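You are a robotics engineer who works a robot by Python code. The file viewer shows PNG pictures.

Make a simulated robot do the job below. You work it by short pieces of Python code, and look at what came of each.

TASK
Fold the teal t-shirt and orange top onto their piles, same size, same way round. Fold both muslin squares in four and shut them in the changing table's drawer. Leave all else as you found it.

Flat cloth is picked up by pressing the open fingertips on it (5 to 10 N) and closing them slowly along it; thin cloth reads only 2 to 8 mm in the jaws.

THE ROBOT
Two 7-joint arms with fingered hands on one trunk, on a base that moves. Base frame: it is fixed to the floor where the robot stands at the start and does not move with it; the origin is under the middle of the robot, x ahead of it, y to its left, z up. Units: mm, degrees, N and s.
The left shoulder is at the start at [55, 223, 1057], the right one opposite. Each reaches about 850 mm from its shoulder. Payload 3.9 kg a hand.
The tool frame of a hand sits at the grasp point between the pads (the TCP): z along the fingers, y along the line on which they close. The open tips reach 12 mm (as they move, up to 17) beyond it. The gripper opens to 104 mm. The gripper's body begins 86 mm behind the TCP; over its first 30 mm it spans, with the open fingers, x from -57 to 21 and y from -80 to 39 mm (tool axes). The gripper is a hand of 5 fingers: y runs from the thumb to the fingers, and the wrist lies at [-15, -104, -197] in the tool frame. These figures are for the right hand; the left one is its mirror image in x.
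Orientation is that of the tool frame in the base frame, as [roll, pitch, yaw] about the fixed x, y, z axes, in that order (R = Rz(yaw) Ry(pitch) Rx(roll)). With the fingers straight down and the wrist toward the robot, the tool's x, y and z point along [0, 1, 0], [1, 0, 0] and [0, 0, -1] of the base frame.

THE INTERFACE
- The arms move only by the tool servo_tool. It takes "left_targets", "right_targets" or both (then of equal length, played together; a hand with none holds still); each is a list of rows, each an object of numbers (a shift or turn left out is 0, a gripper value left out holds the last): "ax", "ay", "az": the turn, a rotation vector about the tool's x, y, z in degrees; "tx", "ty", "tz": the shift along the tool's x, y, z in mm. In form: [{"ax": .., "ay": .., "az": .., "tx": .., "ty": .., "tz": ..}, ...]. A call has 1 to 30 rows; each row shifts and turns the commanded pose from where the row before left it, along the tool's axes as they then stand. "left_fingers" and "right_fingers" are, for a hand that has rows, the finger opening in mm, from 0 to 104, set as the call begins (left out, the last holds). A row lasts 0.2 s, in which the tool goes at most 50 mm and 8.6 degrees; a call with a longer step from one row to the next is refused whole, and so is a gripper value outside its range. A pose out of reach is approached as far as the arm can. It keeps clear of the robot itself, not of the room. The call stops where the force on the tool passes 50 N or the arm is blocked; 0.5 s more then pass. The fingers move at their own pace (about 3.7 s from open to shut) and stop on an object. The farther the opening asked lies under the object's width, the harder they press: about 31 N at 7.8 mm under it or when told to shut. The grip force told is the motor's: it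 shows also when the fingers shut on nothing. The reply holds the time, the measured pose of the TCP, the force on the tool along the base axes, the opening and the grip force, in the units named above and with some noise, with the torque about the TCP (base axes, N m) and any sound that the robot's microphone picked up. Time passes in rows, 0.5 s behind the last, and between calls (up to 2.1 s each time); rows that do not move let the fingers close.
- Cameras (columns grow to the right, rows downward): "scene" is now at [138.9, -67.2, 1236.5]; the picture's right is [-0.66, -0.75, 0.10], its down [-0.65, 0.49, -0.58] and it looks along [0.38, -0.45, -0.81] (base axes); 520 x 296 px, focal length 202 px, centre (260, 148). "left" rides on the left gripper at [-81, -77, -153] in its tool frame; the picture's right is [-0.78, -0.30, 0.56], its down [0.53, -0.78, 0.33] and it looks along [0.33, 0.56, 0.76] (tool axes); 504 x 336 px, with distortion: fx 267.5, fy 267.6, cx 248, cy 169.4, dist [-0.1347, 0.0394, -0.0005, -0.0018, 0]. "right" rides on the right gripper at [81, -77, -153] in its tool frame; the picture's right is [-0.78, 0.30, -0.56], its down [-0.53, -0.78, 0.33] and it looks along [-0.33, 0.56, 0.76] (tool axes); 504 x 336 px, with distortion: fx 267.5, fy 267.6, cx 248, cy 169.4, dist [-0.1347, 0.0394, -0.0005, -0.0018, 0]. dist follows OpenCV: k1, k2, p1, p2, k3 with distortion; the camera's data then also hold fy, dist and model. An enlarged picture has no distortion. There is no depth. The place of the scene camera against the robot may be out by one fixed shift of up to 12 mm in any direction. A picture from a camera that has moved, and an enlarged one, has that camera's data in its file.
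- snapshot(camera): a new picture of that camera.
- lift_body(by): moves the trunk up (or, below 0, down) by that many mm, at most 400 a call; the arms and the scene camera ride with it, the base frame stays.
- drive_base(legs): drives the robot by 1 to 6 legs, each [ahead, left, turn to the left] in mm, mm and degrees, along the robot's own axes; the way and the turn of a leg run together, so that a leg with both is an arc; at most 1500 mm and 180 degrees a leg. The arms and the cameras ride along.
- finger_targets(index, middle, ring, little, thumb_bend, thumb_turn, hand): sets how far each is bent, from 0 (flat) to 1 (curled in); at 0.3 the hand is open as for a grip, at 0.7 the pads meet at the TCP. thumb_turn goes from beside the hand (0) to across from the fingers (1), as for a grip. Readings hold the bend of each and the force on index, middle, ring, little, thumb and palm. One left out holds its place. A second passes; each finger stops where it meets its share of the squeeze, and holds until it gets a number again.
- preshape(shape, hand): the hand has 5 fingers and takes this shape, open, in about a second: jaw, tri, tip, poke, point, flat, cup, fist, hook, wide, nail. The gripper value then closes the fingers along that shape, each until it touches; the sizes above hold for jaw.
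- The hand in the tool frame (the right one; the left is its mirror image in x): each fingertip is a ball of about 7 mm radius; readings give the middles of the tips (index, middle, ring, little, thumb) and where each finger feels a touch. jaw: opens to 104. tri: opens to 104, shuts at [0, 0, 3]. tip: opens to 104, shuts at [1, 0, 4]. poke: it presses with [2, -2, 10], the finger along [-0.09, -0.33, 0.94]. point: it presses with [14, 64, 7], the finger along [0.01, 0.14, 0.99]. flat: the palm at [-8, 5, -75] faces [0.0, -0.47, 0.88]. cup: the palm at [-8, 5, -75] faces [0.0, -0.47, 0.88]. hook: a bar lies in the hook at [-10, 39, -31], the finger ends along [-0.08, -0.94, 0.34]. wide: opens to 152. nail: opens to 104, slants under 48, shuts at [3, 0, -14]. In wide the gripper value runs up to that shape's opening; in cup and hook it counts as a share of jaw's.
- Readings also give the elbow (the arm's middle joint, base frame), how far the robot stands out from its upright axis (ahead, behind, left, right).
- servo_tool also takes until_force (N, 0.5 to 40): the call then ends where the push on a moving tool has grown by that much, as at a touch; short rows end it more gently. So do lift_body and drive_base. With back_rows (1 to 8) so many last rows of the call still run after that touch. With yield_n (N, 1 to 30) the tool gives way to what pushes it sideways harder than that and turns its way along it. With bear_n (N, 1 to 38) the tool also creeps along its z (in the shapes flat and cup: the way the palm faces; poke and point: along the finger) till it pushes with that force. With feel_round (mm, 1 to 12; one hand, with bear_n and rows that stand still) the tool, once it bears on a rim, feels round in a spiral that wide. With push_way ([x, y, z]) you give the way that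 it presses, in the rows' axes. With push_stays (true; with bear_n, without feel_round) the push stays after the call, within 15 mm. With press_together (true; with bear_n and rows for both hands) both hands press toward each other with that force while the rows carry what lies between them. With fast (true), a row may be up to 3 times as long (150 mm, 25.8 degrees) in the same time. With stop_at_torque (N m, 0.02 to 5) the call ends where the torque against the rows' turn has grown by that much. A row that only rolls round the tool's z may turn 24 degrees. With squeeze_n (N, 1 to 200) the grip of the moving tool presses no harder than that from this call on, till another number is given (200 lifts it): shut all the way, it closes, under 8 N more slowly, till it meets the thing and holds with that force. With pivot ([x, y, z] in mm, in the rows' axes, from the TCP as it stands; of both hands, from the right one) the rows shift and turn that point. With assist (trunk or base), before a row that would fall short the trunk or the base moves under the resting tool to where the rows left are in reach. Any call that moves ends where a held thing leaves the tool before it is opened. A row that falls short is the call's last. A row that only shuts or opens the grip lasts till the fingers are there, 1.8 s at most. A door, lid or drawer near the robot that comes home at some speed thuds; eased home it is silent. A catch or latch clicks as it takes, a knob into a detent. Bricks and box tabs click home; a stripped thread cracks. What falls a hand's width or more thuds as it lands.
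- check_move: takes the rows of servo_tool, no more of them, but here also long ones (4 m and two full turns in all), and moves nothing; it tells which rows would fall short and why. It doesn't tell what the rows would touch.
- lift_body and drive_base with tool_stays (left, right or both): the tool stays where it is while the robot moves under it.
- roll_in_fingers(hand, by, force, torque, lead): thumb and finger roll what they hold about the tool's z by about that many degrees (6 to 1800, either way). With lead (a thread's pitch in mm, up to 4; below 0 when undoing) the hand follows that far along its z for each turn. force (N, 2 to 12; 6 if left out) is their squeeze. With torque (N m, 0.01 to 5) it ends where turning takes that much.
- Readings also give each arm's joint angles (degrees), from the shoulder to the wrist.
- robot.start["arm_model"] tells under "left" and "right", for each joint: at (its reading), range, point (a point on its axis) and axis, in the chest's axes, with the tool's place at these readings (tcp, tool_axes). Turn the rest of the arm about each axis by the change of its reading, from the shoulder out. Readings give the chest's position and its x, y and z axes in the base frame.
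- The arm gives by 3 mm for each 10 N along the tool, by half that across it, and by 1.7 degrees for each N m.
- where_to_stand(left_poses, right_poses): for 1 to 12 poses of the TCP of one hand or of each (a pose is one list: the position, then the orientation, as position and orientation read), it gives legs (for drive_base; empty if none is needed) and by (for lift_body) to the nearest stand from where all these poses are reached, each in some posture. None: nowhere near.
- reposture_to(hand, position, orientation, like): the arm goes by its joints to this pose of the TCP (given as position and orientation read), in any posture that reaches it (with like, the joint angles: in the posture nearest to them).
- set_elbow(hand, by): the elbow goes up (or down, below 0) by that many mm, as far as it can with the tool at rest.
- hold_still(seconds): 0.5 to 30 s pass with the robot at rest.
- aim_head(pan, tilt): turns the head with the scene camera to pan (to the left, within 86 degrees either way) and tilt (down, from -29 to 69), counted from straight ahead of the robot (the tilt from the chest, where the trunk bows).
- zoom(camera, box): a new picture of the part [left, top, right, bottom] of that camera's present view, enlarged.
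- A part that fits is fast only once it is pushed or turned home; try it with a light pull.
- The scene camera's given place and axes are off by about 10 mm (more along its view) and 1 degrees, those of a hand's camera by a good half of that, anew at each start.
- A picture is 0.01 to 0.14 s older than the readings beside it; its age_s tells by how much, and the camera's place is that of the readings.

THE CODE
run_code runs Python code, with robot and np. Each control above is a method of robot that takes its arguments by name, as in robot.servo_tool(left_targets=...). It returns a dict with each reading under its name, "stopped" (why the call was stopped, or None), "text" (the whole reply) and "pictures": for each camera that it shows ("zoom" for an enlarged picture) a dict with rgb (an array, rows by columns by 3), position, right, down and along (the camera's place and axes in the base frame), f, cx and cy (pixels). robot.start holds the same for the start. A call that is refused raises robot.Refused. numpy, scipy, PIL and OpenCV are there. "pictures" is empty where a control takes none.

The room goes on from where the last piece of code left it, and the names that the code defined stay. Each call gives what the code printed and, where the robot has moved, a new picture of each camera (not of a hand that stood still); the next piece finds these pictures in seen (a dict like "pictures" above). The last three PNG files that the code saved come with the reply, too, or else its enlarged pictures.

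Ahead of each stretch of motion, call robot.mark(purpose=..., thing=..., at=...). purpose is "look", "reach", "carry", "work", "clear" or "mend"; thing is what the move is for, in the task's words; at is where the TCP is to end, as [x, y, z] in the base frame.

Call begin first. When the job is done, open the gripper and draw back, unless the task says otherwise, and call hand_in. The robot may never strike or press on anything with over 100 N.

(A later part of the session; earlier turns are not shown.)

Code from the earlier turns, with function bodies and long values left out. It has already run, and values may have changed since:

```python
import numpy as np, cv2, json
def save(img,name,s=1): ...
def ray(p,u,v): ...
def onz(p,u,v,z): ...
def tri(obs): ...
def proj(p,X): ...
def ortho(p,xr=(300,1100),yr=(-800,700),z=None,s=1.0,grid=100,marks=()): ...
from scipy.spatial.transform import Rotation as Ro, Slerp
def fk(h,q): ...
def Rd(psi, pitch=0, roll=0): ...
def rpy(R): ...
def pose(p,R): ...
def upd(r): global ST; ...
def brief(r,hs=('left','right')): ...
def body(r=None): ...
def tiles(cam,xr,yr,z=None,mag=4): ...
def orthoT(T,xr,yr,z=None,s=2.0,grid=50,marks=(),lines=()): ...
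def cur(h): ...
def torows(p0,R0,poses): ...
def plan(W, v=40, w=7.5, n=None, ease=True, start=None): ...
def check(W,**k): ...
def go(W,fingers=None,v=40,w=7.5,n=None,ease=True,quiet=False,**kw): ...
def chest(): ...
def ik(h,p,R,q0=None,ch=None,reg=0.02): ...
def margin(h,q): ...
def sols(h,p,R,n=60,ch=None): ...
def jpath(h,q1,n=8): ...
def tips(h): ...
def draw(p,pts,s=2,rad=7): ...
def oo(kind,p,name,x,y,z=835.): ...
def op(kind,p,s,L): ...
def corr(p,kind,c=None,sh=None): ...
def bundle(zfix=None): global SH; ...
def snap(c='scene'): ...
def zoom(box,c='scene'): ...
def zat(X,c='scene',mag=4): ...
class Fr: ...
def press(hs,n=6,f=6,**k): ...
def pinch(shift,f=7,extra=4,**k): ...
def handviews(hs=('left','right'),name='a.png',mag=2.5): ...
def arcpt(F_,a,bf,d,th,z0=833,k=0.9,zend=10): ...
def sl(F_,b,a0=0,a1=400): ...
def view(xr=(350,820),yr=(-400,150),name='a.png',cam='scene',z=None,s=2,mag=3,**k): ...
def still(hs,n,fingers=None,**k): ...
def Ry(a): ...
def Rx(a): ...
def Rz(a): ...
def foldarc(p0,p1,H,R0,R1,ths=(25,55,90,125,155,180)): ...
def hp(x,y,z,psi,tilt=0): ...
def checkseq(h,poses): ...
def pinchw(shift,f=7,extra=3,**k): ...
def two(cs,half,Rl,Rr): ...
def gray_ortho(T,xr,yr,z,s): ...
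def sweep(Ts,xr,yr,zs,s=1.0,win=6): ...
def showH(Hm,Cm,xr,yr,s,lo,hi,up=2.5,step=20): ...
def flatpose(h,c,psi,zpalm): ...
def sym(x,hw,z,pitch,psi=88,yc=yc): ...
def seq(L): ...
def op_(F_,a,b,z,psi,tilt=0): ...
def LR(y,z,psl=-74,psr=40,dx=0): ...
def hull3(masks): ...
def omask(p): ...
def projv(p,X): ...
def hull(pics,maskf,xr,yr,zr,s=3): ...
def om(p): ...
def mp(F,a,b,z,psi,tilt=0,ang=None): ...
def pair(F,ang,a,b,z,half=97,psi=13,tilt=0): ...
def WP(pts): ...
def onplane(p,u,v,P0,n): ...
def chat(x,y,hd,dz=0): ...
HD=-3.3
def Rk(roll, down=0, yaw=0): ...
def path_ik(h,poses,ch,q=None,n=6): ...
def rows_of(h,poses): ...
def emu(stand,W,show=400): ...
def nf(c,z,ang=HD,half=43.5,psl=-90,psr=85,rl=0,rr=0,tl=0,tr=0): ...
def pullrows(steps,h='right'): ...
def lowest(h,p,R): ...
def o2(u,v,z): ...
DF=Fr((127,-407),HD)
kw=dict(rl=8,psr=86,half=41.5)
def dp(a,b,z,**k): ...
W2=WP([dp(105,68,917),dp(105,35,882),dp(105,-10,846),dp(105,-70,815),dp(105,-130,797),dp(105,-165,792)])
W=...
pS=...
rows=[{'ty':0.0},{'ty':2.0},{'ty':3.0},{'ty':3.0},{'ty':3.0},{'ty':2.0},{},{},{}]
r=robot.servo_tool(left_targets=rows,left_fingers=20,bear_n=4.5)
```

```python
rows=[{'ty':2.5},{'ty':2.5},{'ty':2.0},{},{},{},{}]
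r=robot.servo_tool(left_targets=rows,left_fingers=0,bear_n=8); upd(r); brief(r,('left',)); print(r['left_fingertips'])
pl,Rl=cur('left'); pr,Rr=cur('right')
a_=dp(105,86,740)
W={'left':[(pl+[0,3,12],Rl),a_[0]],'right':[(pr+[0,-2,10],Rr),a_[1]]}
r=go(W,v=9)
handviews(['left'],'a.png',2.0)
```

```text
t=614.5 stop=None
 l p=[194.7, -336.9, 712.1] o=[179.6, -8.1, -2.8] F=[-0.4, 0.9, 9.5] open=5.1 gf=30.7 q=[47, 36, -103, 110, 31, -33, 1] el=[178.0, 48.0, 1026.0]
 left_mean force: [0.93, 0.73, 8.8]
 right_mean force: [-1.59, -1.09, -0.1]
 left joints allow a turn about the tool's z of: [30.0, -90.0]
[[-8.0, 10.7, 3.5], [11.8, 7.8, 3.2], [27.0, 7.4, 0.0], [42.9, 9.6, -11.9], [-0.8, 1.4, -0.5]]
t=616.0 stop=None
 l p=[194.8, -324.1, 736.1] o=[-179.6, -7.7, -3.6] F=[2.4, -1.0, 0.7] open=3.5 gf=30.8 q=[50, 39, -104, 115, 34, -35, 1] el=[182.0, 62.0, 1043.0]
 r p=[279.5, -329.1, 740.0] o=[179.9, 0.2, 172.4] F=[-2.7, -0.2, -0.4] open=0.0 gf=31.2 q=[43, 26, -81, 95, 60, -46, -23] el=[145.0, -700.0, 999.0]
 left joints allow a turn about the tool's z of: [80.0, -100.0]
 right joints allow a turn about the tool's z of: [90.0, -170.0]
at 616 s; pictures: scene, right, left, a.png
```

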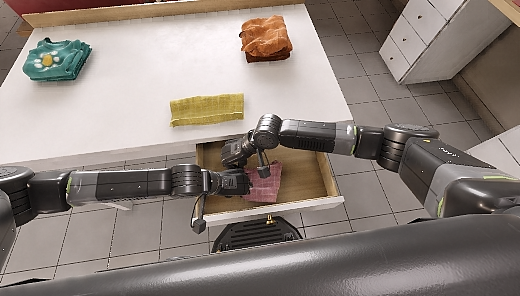

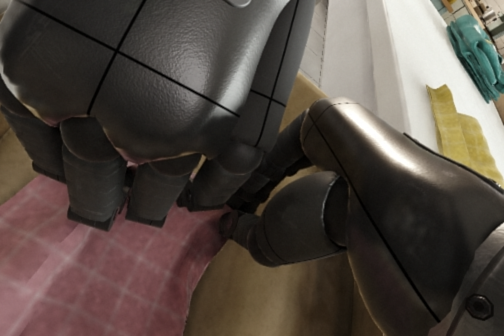

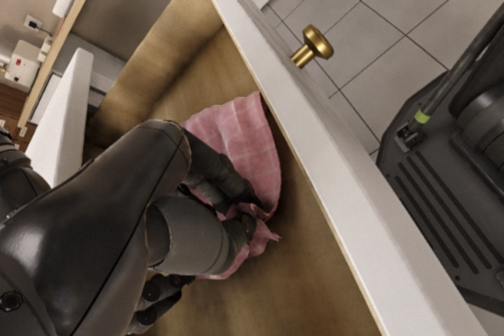

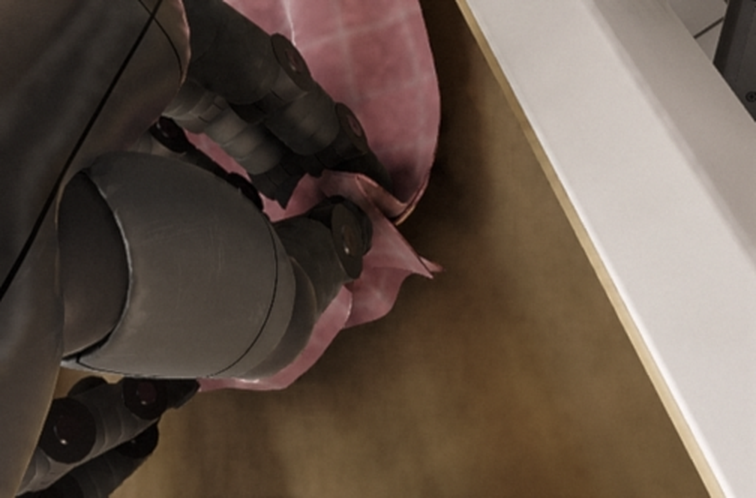

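```python
kw['half']=41
W=WP([dp(105,70,800),dp(105,60,880),dp(105,70,948)])
r=check(W,v=20); print(r['text'][:100])
if 'every row' in r['text']:
    r=go(W,v=20)
    pS=zat(DF(105,50,780),'scene',3.5); save(pS['rgb'],'a.png',2)
    pL=snap('left'); pLz=zoom([220,160,400,280],'left'); save(pLz['rgb'],'b.png',2)
```

```text
13 rows: every row is in reach
left fingertips at the last pose, as now bent (base frame): [[190.0, -354.0, 943.0], [206.0, -353.0, 945.0], [222.0, -350.0, 951.0], [235.0, -350.0, 966.0], [196.0, -344.0, 949.0]]
right fingertips at the last pose, as now bent (base frame): [[271.0, -340.0, 943.0], [284.0, -341.0, 943.0], [305.0, -349.0, 948.0], [320.0, -349.0, 960.0], [275.0, -355.0, 945.0]]
every row is in reach
left fingertips at the last pose, as now bent (base frame): [[190.0, -354.0, 9
t=621.3 stop=None
 l p=[195.4, -341.1, 948.3] o=[179.9, -8.2, -3.0] F=[0.6, -0.8, 0.4] open=3.4 gf=30.9 q=[72, 40, -90, 140, 57, -58, 10] el=[233.0, 64.0, 1136.0]
 r p=[277.5, -345.8, 947.9] o=[179.9, -0.2, 172.9] F=[-1.1, -0.3, -0.2] open=0.0 gf=31.6 q=[61, 32, -71, 118, 73, -66, -7] el=[190.0, -735.0, 1084.0]
 left joints allow a turn about the tool's z of: [90.0, -10.0]
 right joints allow a turn about the tool's z of: [90.0, -180.0]
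at 621 s; pictures: scene, right, left, a.png, b.png
```

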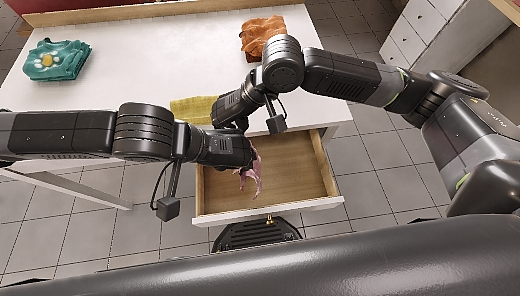

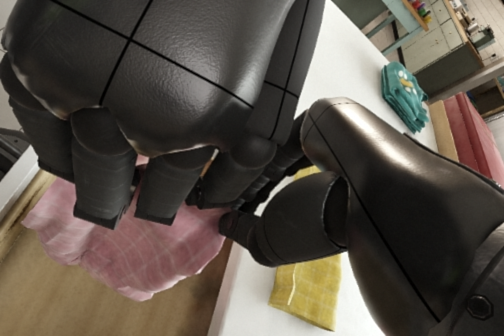

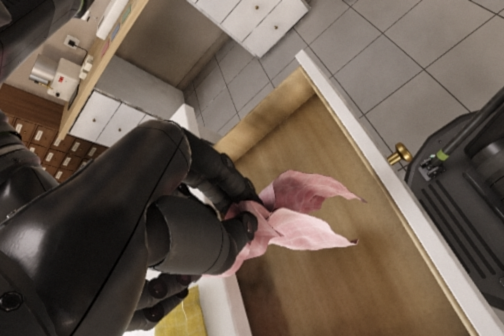

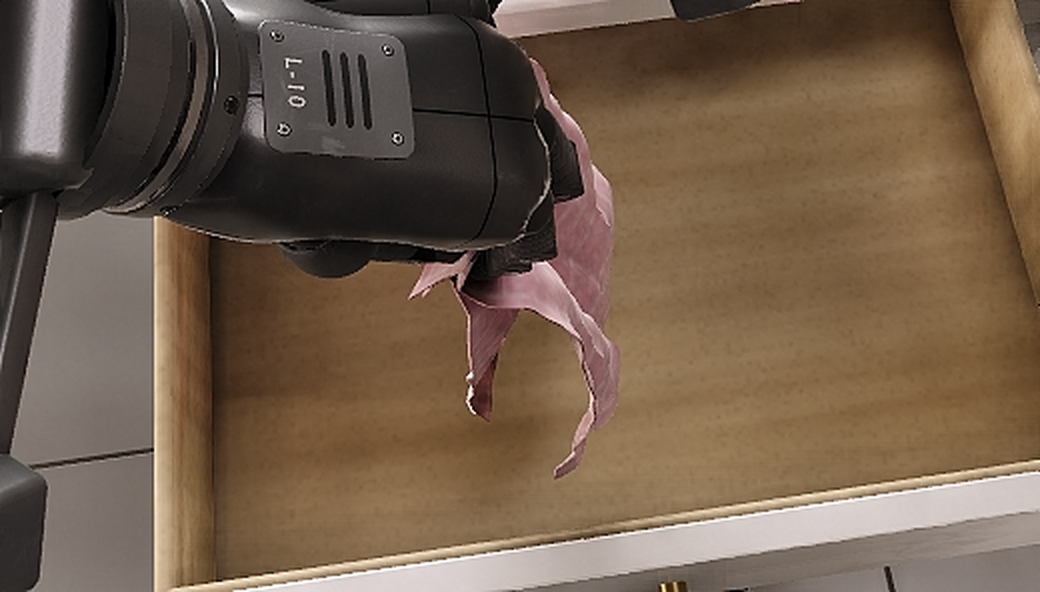

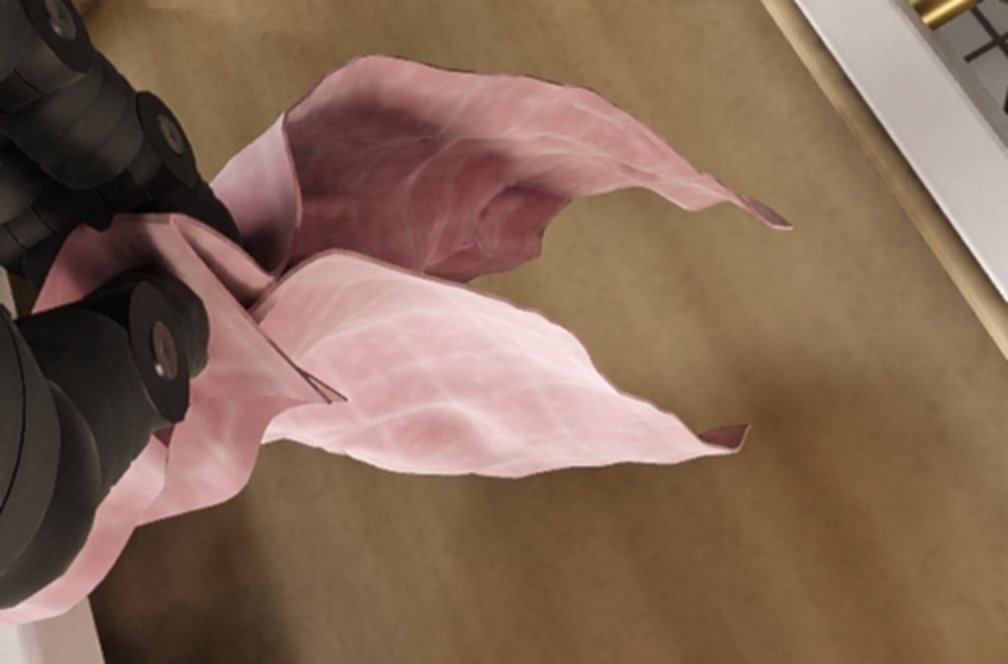

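```python
A_=tri([(pS,244,210),(pLz,375,212)]); B_=tri([(pS,277.5,239),(pLz,396,114)]); print(A_,DF.inv(A_[0])); print(B_,DF.inv(B_[0]))
print('tail',tri([(pS,204,149),(pLz,173,200)]))
pR=snap('right'); pRz=zoom([10,150,260,316],'right'); save(pRz['rgb'],'a.png',2)
```

```text
(array([ 187.7, -339. ,  758. ]), [0.4, 0.4]) [56.7 71.4]
(array([ 151.4, -363.6,  780.3]), [0.5, 0.5]) [21.9 44.7]
tail (array([ 186.2, -326.7,  931.1]), [1.4, 1.4])
at 621 s; pictures: a.png
```

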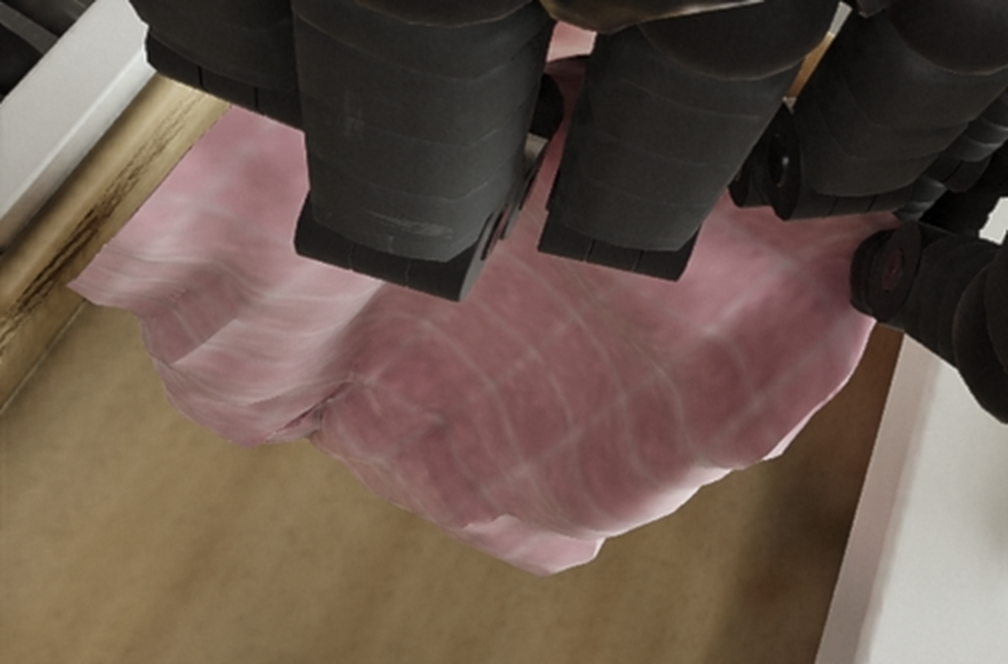

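```python
def nfs(c,z,ang=HD,stag=0,**k):
    k2=dict(kw); k2.update(k); a,b=nf(c,z,ang,**k2); v=np.array([-np.sin(np.radians(ang)),np.cos(np.radians(ang)),0])
    return (a[0]-v*stag/2,a[1]),(b[0]+v*stag/2,b[1])
robot.mark(purpose='mend',thing='pink muslin square',at=[465,-490,836])
ks=dict(half=40,stag=18)
W=WP([nfs((245,-400),1020,HD,half=40.5,stag=8),nfs((330,-520),1066,HD,**ks),nfs((455,-625),1062,-4,**ks),nfs((462,-650),1040,-4,**ks)])
r=check(W,v=28); print(r['text'][:300])
if 'every row' in r['text']:
    r=go(W,v=28)
    pS=zat([450,-650,920],'scene',3); save(pS['rgb'],'a.png',2)
```

```text
20 rows: left hand would fall short: row 20 (row 20: joint 2 at its end (1 is at the shoulder); short by 12.0 mm and 0.0 degrees; no clear posture reaches the last pose from here; it does with the base 100.0 mm ahead and 0.0 to the left; it does with the tool turned by [-1.0, -15.0, 0.0] degrees about the base axes; with assist the robot looks for a place from which the rows are in reach)
left fingertips at the last pose, as now bent (base frame): [[414.0, -670.0, 1035.0], [430.0, -669.0, 1037.0], [447.0, -666.0, 1043.0], [460.0, -667.0, 1058.0], [421.0, -660.0, 1041.0]]
right fingertips at the last pose, as now bent (base frame): [[496.0, -638.0, 1038.0], [508.0, -639.0, 1037.0], [530.0, -647.0, 1042.0], [545.0, -648.0, 1054.0], [500.0, -652.0, 1039.0]]
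left hand would fall short: row 20 (row 20: joint 2 at its end (1 is at the shoulder); short by 12.0 mm and 0.0 degrees; no clear posture reaches the last pose from here; it does with the base 100.0 mm ahead and 0.0 to the left; it does with the tool turned by [-1.0, -15.0, 0.0] degrees about the ba
at 621 s; pictures: scene
```

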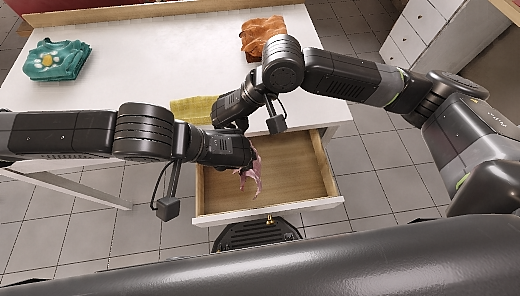

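```python
ks=dict(half=40,stag=18,tl=8,tr=-8)
W=WP([nfs((245,-400),1020,HD,half=40.5,stag=8),nfs((330,-520),1060,HD,**ks),nfs((450,-615),1056,-4,**ks),nfs((460,-638),1040,-4,**ks)])
r=check(W,v=28); print(r['text'][:100])
if 'every row' in r['text']:
    r=go(W,v=28)
    pS=zat([450,-650,920],'scene',3); save(pS['rgb'],'a.png',2)
    pLz=zoom([220,160,400,280],'left'); save(pLz['rgb'],'b.png',2)
```

```text
19 rows: every row is in reach
left fingertips at the last pose, as now bent (base frame): [[412.0, -658.0, 1037.0], [428.0, -657.0, 1038.0], [445.0, -654.0, 1044.0], [458.0, -653.0, 1059.0], [419.0, -648.0, 1042.0]]
right fingertips at the last pose, as now bent (base frame): [[493.0, -626.0, 1037.0], [506.0, -628.0, 1036.0], [527.0, -635.0, 1042.0], [543.0, -634.0, 1053.0], [497.0, -641.0, 1040.0]]
every row is in reach
left fingertips at the last pose, as now bent (base frame): [[412.0, -658.0, 1
t=626.3 stop=None
 l p=[417.7, -646.0, 1040.0] o=[172.1, -8.0, -4.3] F=[0.7, -0.5, 0.2] open=3.4 gf=31.5 q=[88, -16, -84, 48, 101, -51, -37] el=[276.0, -243.0, 1208.0]
 r p=[500.3, -631.9, 1041.6] o=[-171.8, 0.2, 171.8] F=[-0.9, -0.8, 0.1] open=0.0 gf=30.7 q=[81, 35, -61, 56, 96, -93, -65] el=[210.0, -754.0, 1184.0]
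 left joints allow a turn about the tool's z of: [10.0, -80.0]
 right joints allow a turn about the tool's z of: [80.0, -30.0]
at 627 s; pictures: scene, right, left, a.png, b.png
```

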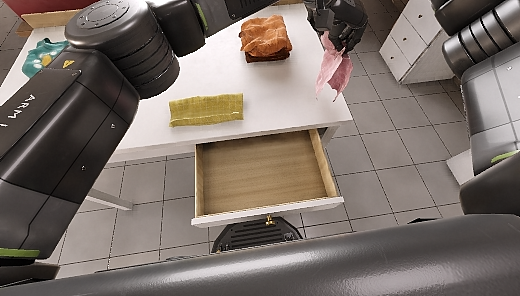

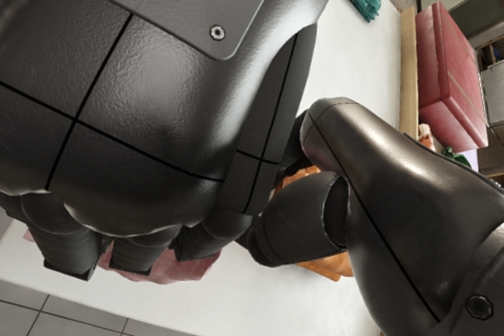

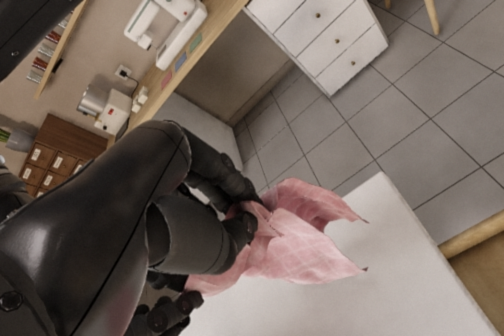

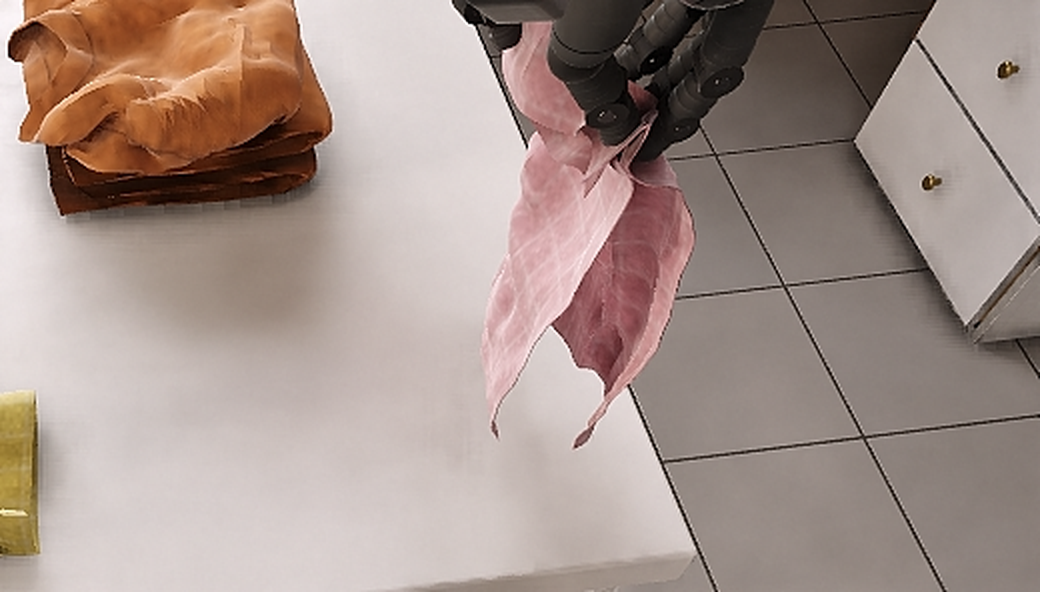

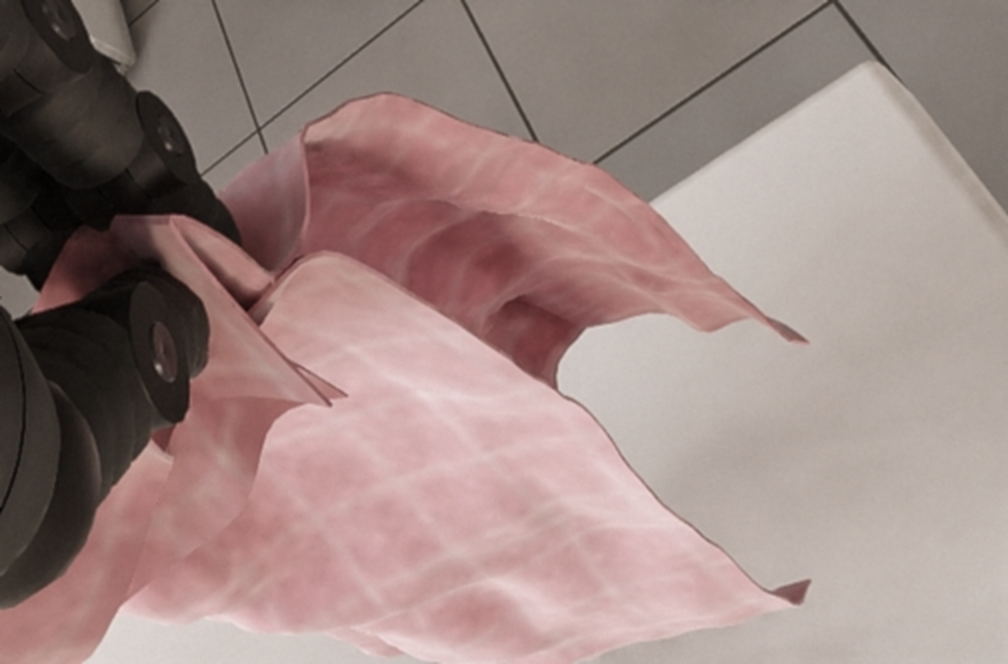

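```python
def K(t): return dict(half=40,stag=18,tl=t,tr=-t)
W=WP([nfs((460,-630),1018,-4,**K(7)),nfs((462,-598),983,-4,**K(5)),nfs((465,-558),943,-4,**K(2)),nfs((468,-518),902,-4,**K(-2)),nfs((470,-485),872,-4,**K(-8)),nfs((471,-468),858,-4,**K(-10)),nfs((471,-471),847,-4,**K(-6)),nfs((470,-478),838,-4,**K(0))])
r=check(W,v=15); print(r['text'][:100])
if 'every row' in r['text']:
    r=go(W,v=15)
    view((340,600),(-720,-380),name='a.png',cam='scene',z=826,s=2.6,mag=4)
    handviews(['left'],'b.png',1.5)
```

```text
23 rows: every row is in reach
left fingertips at the last pose, as now bent (base frame): [[424.0, -496.0, 833.0], [440.0, -496.0, 834.0], [455.0, -492.0, 841.0], [469.0, -493.0, 855.0], [431.0, -487.0, 839.0]]
right fingertips at the last pose, as now bent (base frame): [[503.0, -466.0, 834.0], [516.0, -467.0, 833.0], [537.0, -475.0, 838.0], [552.0, -475.0, 850.0], [507.0, -480.0, 835.0]]
every row is in reach
left fingertips at the last pose, as now bent (base frame): [[424.0, -496.0, 8
t=632.7 stop=None
 l p=[429.0, -483.8, 838.1] o=[180.0, -8.1, -3.9] F=[0.0, -0.3, 0.8] open=3.4 gf=31.2 q=[72, 7, -96, 66, 92, -41, -40] el=[284.0, -119.0, 1115.0]
 r p=[509.5, -471.4, 838.2] o=[179.9, 0.0, 172.2] F=[-0.6, -0.9, 0.2] open=0.0 gf=30.6 q=[63, 19, -64, 48, 95, -68, -70] el=[223.0, -670.0, 1080.0]
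 left joints allow a turn about the tool's z of: [50.0, -10.0]
 right joints allow a turn about the tool's z of: [80.0, -20.0]
at 633 s; pictures: scene, right, left, a.png, b.png
```

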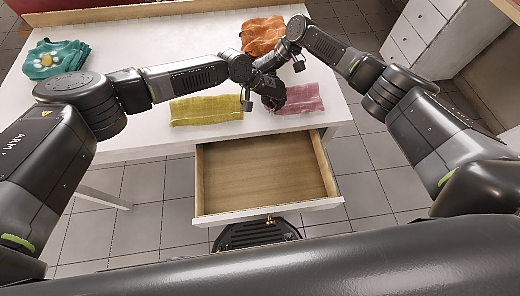

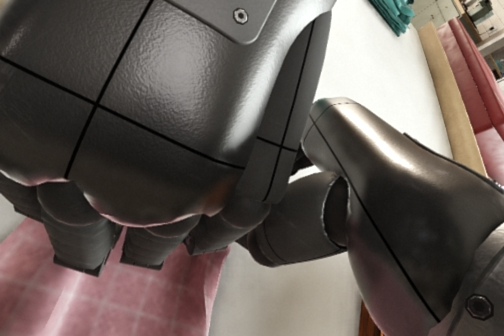

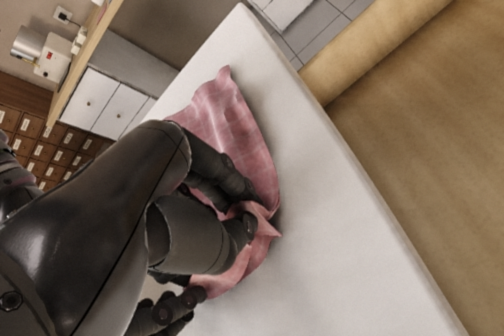

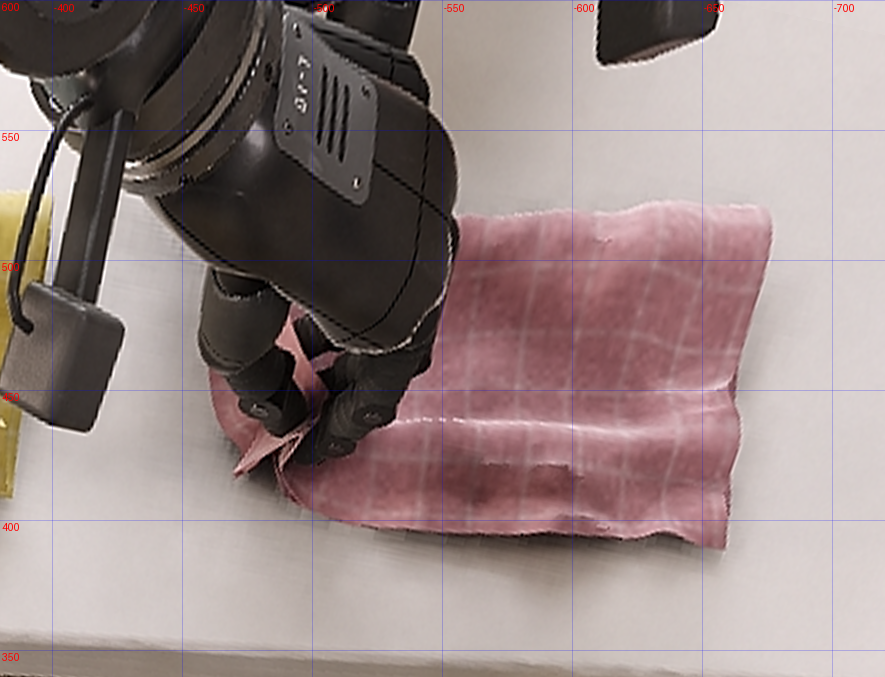

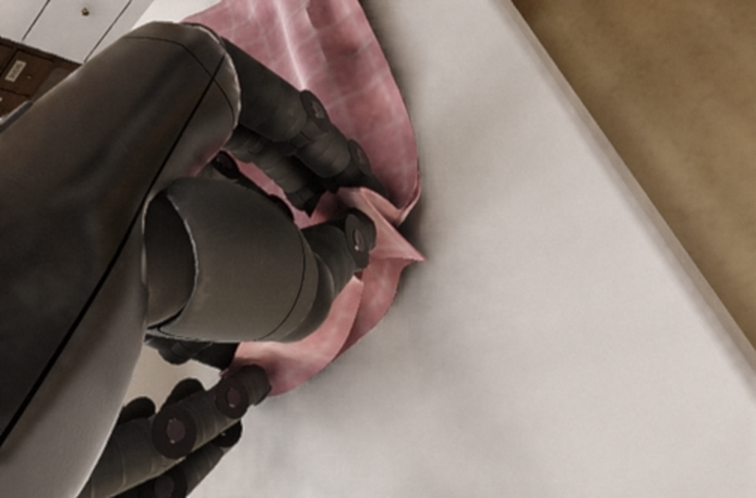

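```python
pl,Rl=cur('left'); pr,Rr=cur('right'); Vv=np.array([0.07,1,0])
r=go({'left':[(pl+[0,0,-3],Rl)],'right':[(pr+[0,0,-3],Rr)]},n=1,quiet=True)
r=go({'left':[(pl+Vv*22+[0,0,-4.5],Rl)],'right':[(pr+Vv*17+[0,0,-4.5],Rr)]},{'left':46,'right':36},n=9)
pl,Rl=cur('left'); pr,Rr=cur('right')
W={'left':[(pl+[0,0,25],Rl),(pl+[-8,12,62],Rl)],'right':[(pr+[2,0,25],Rr),(pr+[10,-25,62],Rr)]}
r=go(W,v=20,quiet=True)
view((340,600),(-720,-380),name='a.png',cam='scene',z=826,s=2.6,mag=4)
handviews(['left'],'b.png',1.5)
view((340,600),(-720,-380),name='c.png',cam='left',z=826,s=2.6,mag=2)
```

```text
t=637.7 stop=None
 l p=[430.6, -461.8, 834.5] o=[179.9, -8.0, -3.9] F=[-0.4, -1.3, 2.2] open=46.1 gf=0.1 q=[72, 10, -95, 69, 92, -41, -41] el=[281.9, -99.0, 1112.0]
 r p=[510.1, -453.8, 833.7] o=[-180.0, 0.0, 172.3] F=[-0.6, -1.0, -0.1] open=36.7 gf=0.1 q=[63, 17, -64, 47, 94, -67, -69] el=[226.0, -658.0, 1078.0]
 left joints allow a turn about the tool's z of: [50.0, -10.0]
 right joints allow a turn about the tool's z of: [80.0, -20.0]
at 639 s; pictures: scene, right, left, a.png, b.png, c.png
```

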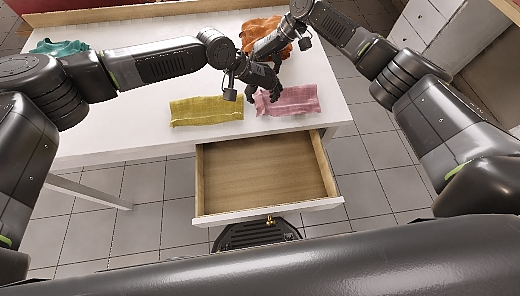

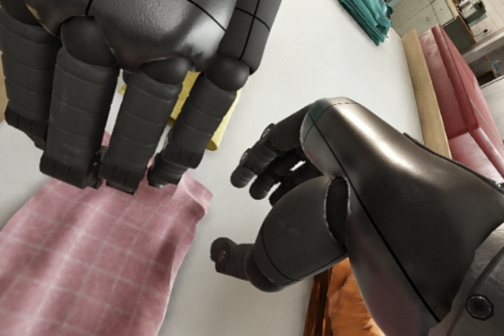

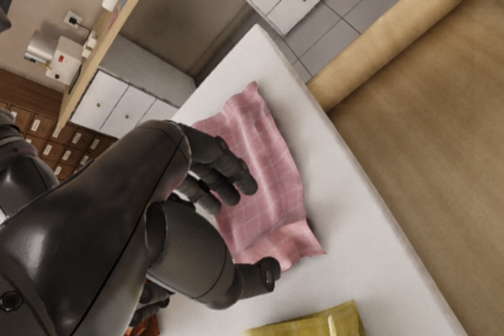

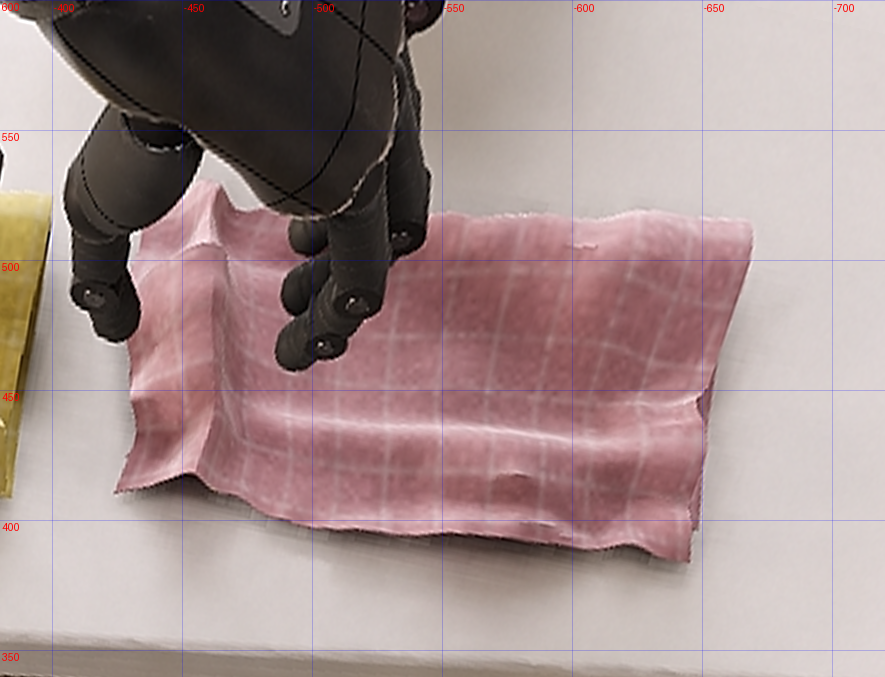

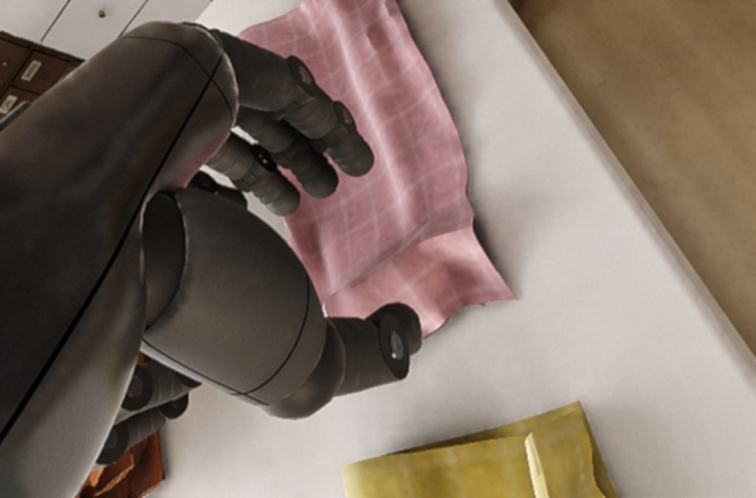

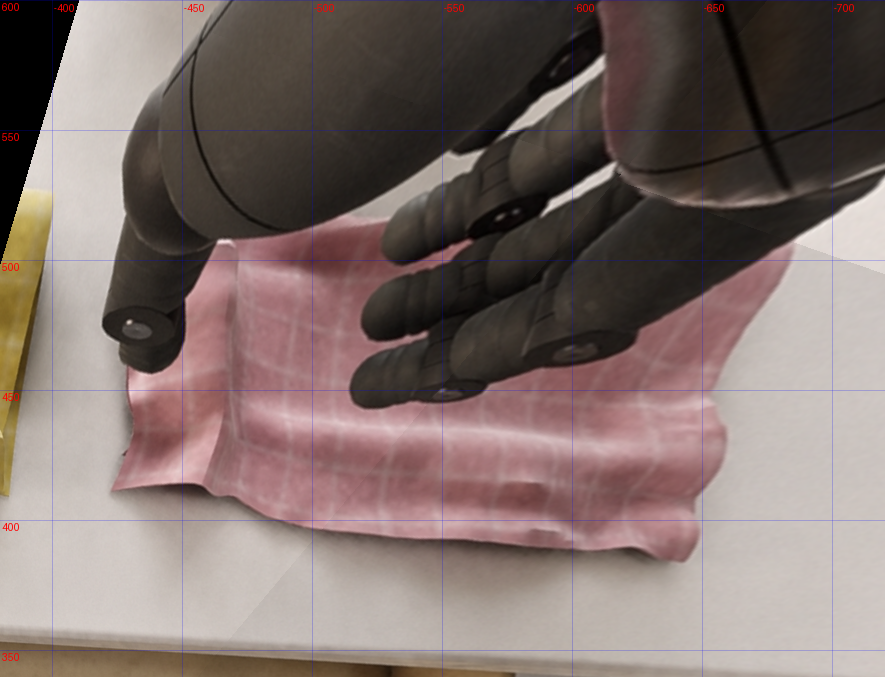

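```python
robot.mark(purpose='reach',thing='pink muslin square',at=[452,-618,835])
kw=dict(rl=8,psr=86,half=43.5)
PL,PR=nf((452,-622),890,-9,**kw)
W={'left':[(np.array([415,-490,897]),Ro.from_rotvec([0,0,np.radians(-2)]).as_matrix()@cur('left')[1]),(np.array([410,-530,895]),PL[1])],'right':[(np.array([510,-560,897]),cur('right')[1]),(PR[0]+[4,0,0],PR[1])]}
r=check(W,v=30); print(r['text'][:100])
r=go(W,{'left':42,'right':38},v=30,quiet=True)
view((360,540),(-700,-560),name='a.png',cam='right',z=824,s=4.5,mag=3)
view((360,540),(-700,-560),name='b.png',cam='scene',z=824,s=4.5,mag=6)
```

```text
7 rows: every row is in reach
left fingertips at the last pose, as now bent (base frame): [[400.0, -559.0, 891.0], [416.0, -561.0, 893.0], [433.0, -564.0, 898.0], [444.0, -568.0, 913.0], [415.0, -498.0, 892.0]]
right fingertips at the last pose, as now bent (base frame): [[499.0, -603.0, 886.0], [516.0, -607.0, 886.0], [532.0, -610.0, 890.0], [548.0, -611.0, 902.0], [493.0, -654.0, 887.0]]
every row is in reach
left fingertips at the last pose, as now bent (base frame): [[400.0, -559.0, 8
at 641 s; pictures: scene, right, left, a.png, b.png
```

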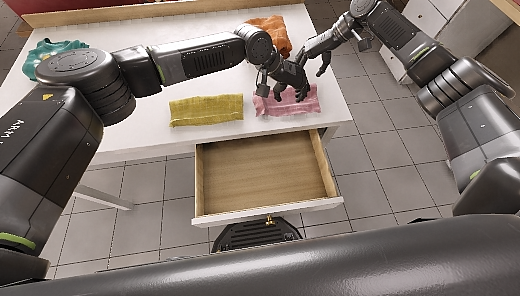

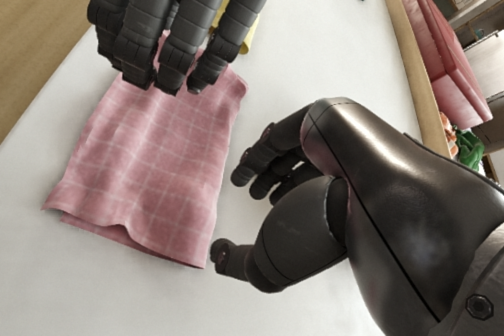

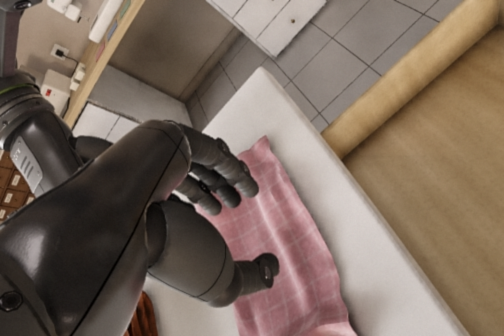

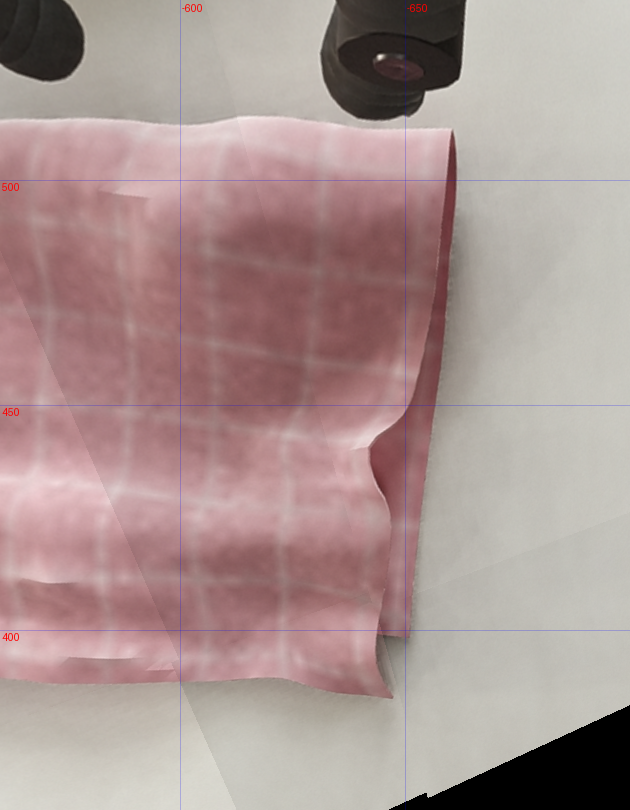

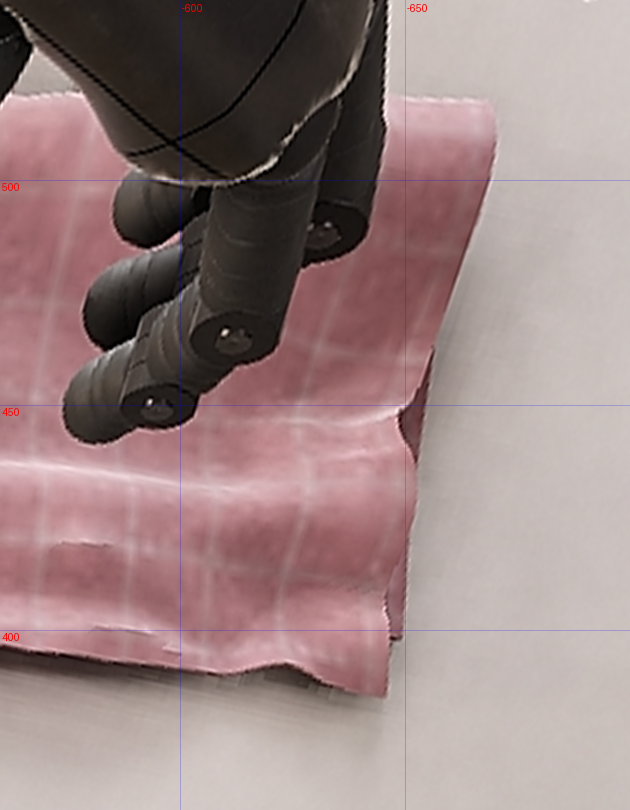

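```python
kw=dict(rl=8,psr=87,half=42.7)
CP=(457.5,-627)
W=WP([nf(CP,880,-4.5,**{**kw,'half':45}),nf(CP,858,-4.5,**kw),nf(CP,842,-4.5,**kw)])
W['left'].insert(0,(np.array([408,-585,892]),W['left'][0][1])); W['right'].insert(0,(cur('right')[0]+[2,-1,-2],W['right'][0][1]))
r=check(W,v=22); print(r['text'][:500])
if 'every row' in r['text']:
    r=go(W,{'left':39,'right':36},v=22,quiet=True)
    r=press(['left','right'],n=6,f=9)
    handviews(['left','right'],'b.png',2.0)
    pLz=zoom([200,150,320,230],'left'); save(pLz['rgb'],'a.png',2)
```

```text
8 rows: every row is in reach
left fingertips at the last pose, as now bent (base frame): [[407.0, -651.0, 837.0], [424.0, -653.0, 840.0], [440.0, -655.0, 845.0], [453.0, -658.0, 860.0], [418.0, -595.0, 839.0]]
right fingertips at the last pose, as now bent (base frame): [[498.0, -604.0, 838.0], [515.0, -607.0, 838.0], [531.0, -607.0, 843.0], [547.0, -607.0, 855.0], [497.0, -657.0, 839.0]]
every row is in reach
left fingertips at the last pose, as now bent (base frame): [[407.0, -651.0, 837.0], [424.0, -653.0, 840.0], [440.0, -655.0, 845.0], [453.0, -658.0, 860.0], [418.0, -595.0, 839.0]]
right fingertips at the last pose, as now bent (base frame): [[498.0, -604.0, 838.0], [515.0, -607.0, 838.0], [531.0, -607.0, 843.0], [547.0, -607.0, 855.0], [497.0, -657.0, 839.0]]
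t=644.9 stop=None
 l p=[415.6, -622.4, 833.4] o=[179.9, -7.9, -4.9] F=[-0.1, -0.8, 2.9] open=40.0 gf=0.2 q=[68, -24, -88, 27, 95, -45, -54] el=[233.0, -283.0, 1109.0]
 r p=[500.9, -630.4, 832.3] o=[180.0, 0.1, 172.2] F=[-2.3, -1.7, 10.2] open=37.7 gf=0.1 q=[63, 28, -57, 36, 98, -78, -90] el=[204.0, -718.0, 1090.0]
 left_mean force: [0.08, -0.76, 1.48]
 left_touch: [[-10.5, 28.6, 12.2], None, None, None, None]
 left hand out of reach, approached as far as the arm can: row 4 (row 4: joint 2 at its end (1 is at the shoulder); short by 0.0 mm and 0.0 degrees)
 right_mean force: [-1.0, -1.33, 3.75]
 left joints allow a turn about the tool's z of: [0.0, -10.0]
 right joints allow a turn about the tool's z of: [90.0, -10.0]
   left [0.8, 0.0, 0.1, 0.0, 0.0, 0.0] [[-6.3, 26.7, 4.0], [10.9, 26.1, 4.0], [27.1, 27.0, 0.9], [42.6, 29.2, -11.8], [0.5, -26.9, 2.8]]
   right [0.1, 0.0, 0.0, 0.1, 0.0, 0.1] [[5.9, 25.0, 4.2], [-10.6, 24.9, 4.1], [-26.5, 26.7, 0.1], [-42.0, 28.0, -11.8], [1.5, -27.0, 3.3]]
at 645 s; pictures: scene, right, left, b.png, a.png
```

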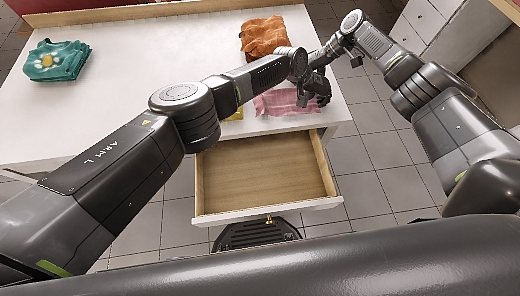

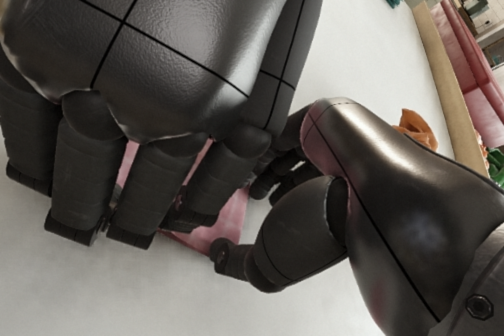

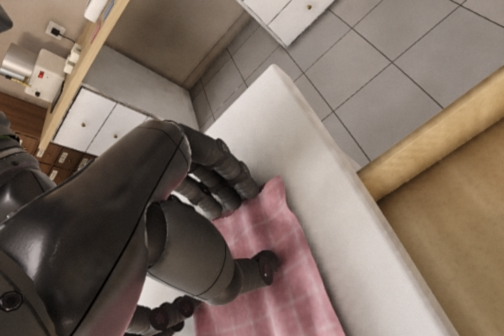

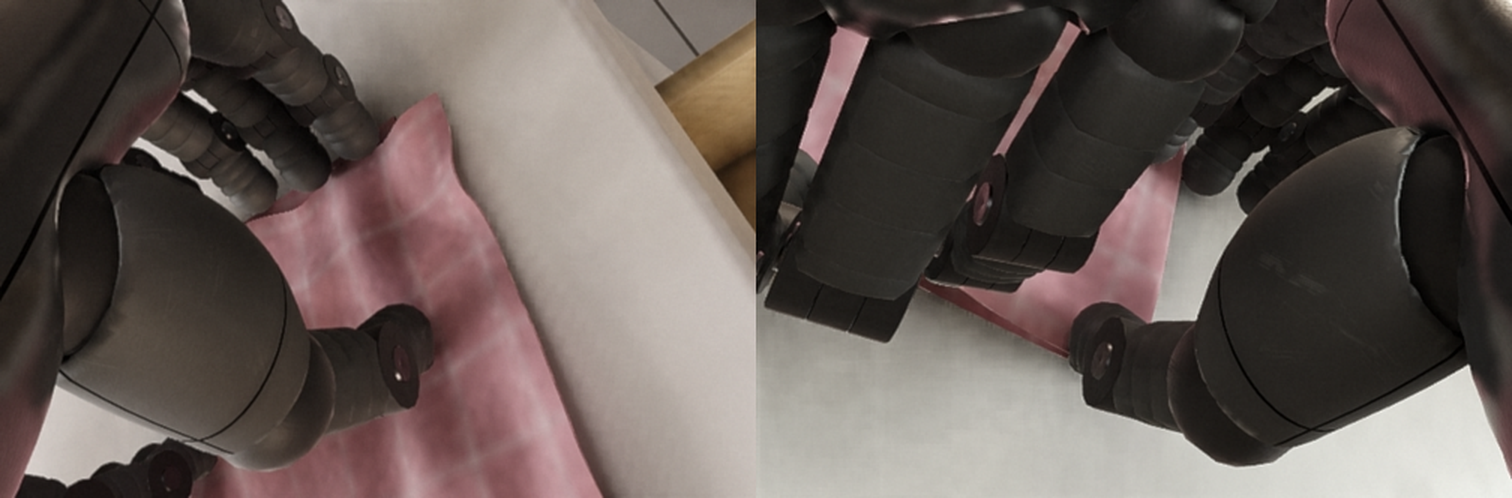

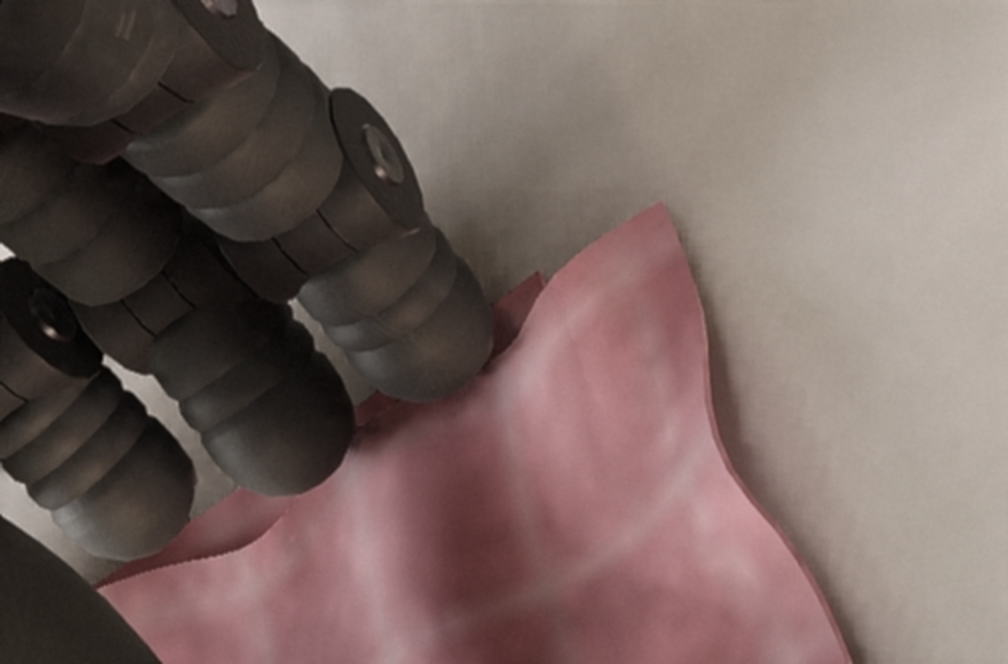

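```python
rows=[{'ty':-1.5,'ay':-1.0},{'ty':-1.5,'ay':-1.0},{},{},{}]
p_,R_=cur('left'); print((R_@Ro.from_rotvec(np.radians([0,-2,0])).as_matrix())[:,2],R_[:,2])
if (R_@Ro.from_rotvec(np.radians([0,-2,0])).as_matrix())[0,2]<R_[0,2]:
    for x in rows:
        if 'ay' in x: x['ay']*=-1
r=robot.servo_tool(left_targets=rows,bear_n=9); upd(r); brief(r,('left',))
if r['left_ft_force'][2]>5.5:
    r=pinchw({'left':[1.5,20],'right':[0.5,20]},f=9)
    pLz=zoom([180,150,330,300],'left'); save(pLz['rgb'],'a.png',2)
```

```text
[ 0.10226766 -0.01051809 -0.99470131] [ 0.13679294 -0.01347902 -0.99050795]
t=646.2 stop=None
 l p=[415.4, -622.0, 833.7] o=[179.4, -9.6, -4.8] F=[1.0, -2.1, 8.7] open=39.2 gf=0.2 q=[68, -21, -90, 32, 93, -43, -51] el=[239.0, -272.0, 1106.0]
 left_mean force: [-0.31, -2.11, 9.51]
 left_touch: [[-9.8, 27.7, 11.1], None, None, None, None]
 right_mean force: [-2.1, -1.89, 9.65]
 left joints allow a turn about the tool's z of: [0.0, 0.0]
t=648.8 stop=None
 l p=[418.8, -600.4, 834.3] o=[179.6, -9.8, -4.7] F=[0.8, -0.2, 9.9] open=0.0 gf=30.8 q=[69, -16, -91, 41, 91, -42, -46] el=[253.0, -242.0, 1104.0]
 r p=[501.0, -610.1, 831.7] o=[179.8, 0.1, 172.3] F=[-0.8, -1.3, 7.2] open=0.0 gf=32.0 q=[62, 28, -57, 40, 98, -76, -86] el=[203.0, -716.0, 1086.0]
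 left_mean force: [0.91, -2.21, 9.61]
 right_mean force: [-1.7, -1.96, 7.14]
 left joints allow a turn about the tool's z of: [10.0, -10.0]
 right joints allow a turn about the tool's z of: [90.0, -10.0]
   left [0.1, 0.0, 0.0, 0.0, 0.0, 0.1] [[-7.4, 3.1, 4.0], [12.0, 2.7, 4.7], [28.6, 0.3, 0.3], [43.1, 2.6, -13.3], [2.9, -6.6, 3.3]]
   right [0.0, 0.0, 0.1, 0.1, 0.0, 0.0] [[5.9, 1.5, 3.4], [-10.9, -1.6, 4.3], [-27.1, -0.7, -0.1], [-43.2, 1.2, -12.1], [0.3, -12.3, 1.7]]
at 649 s; pictures: scene, right, left, a.png
```

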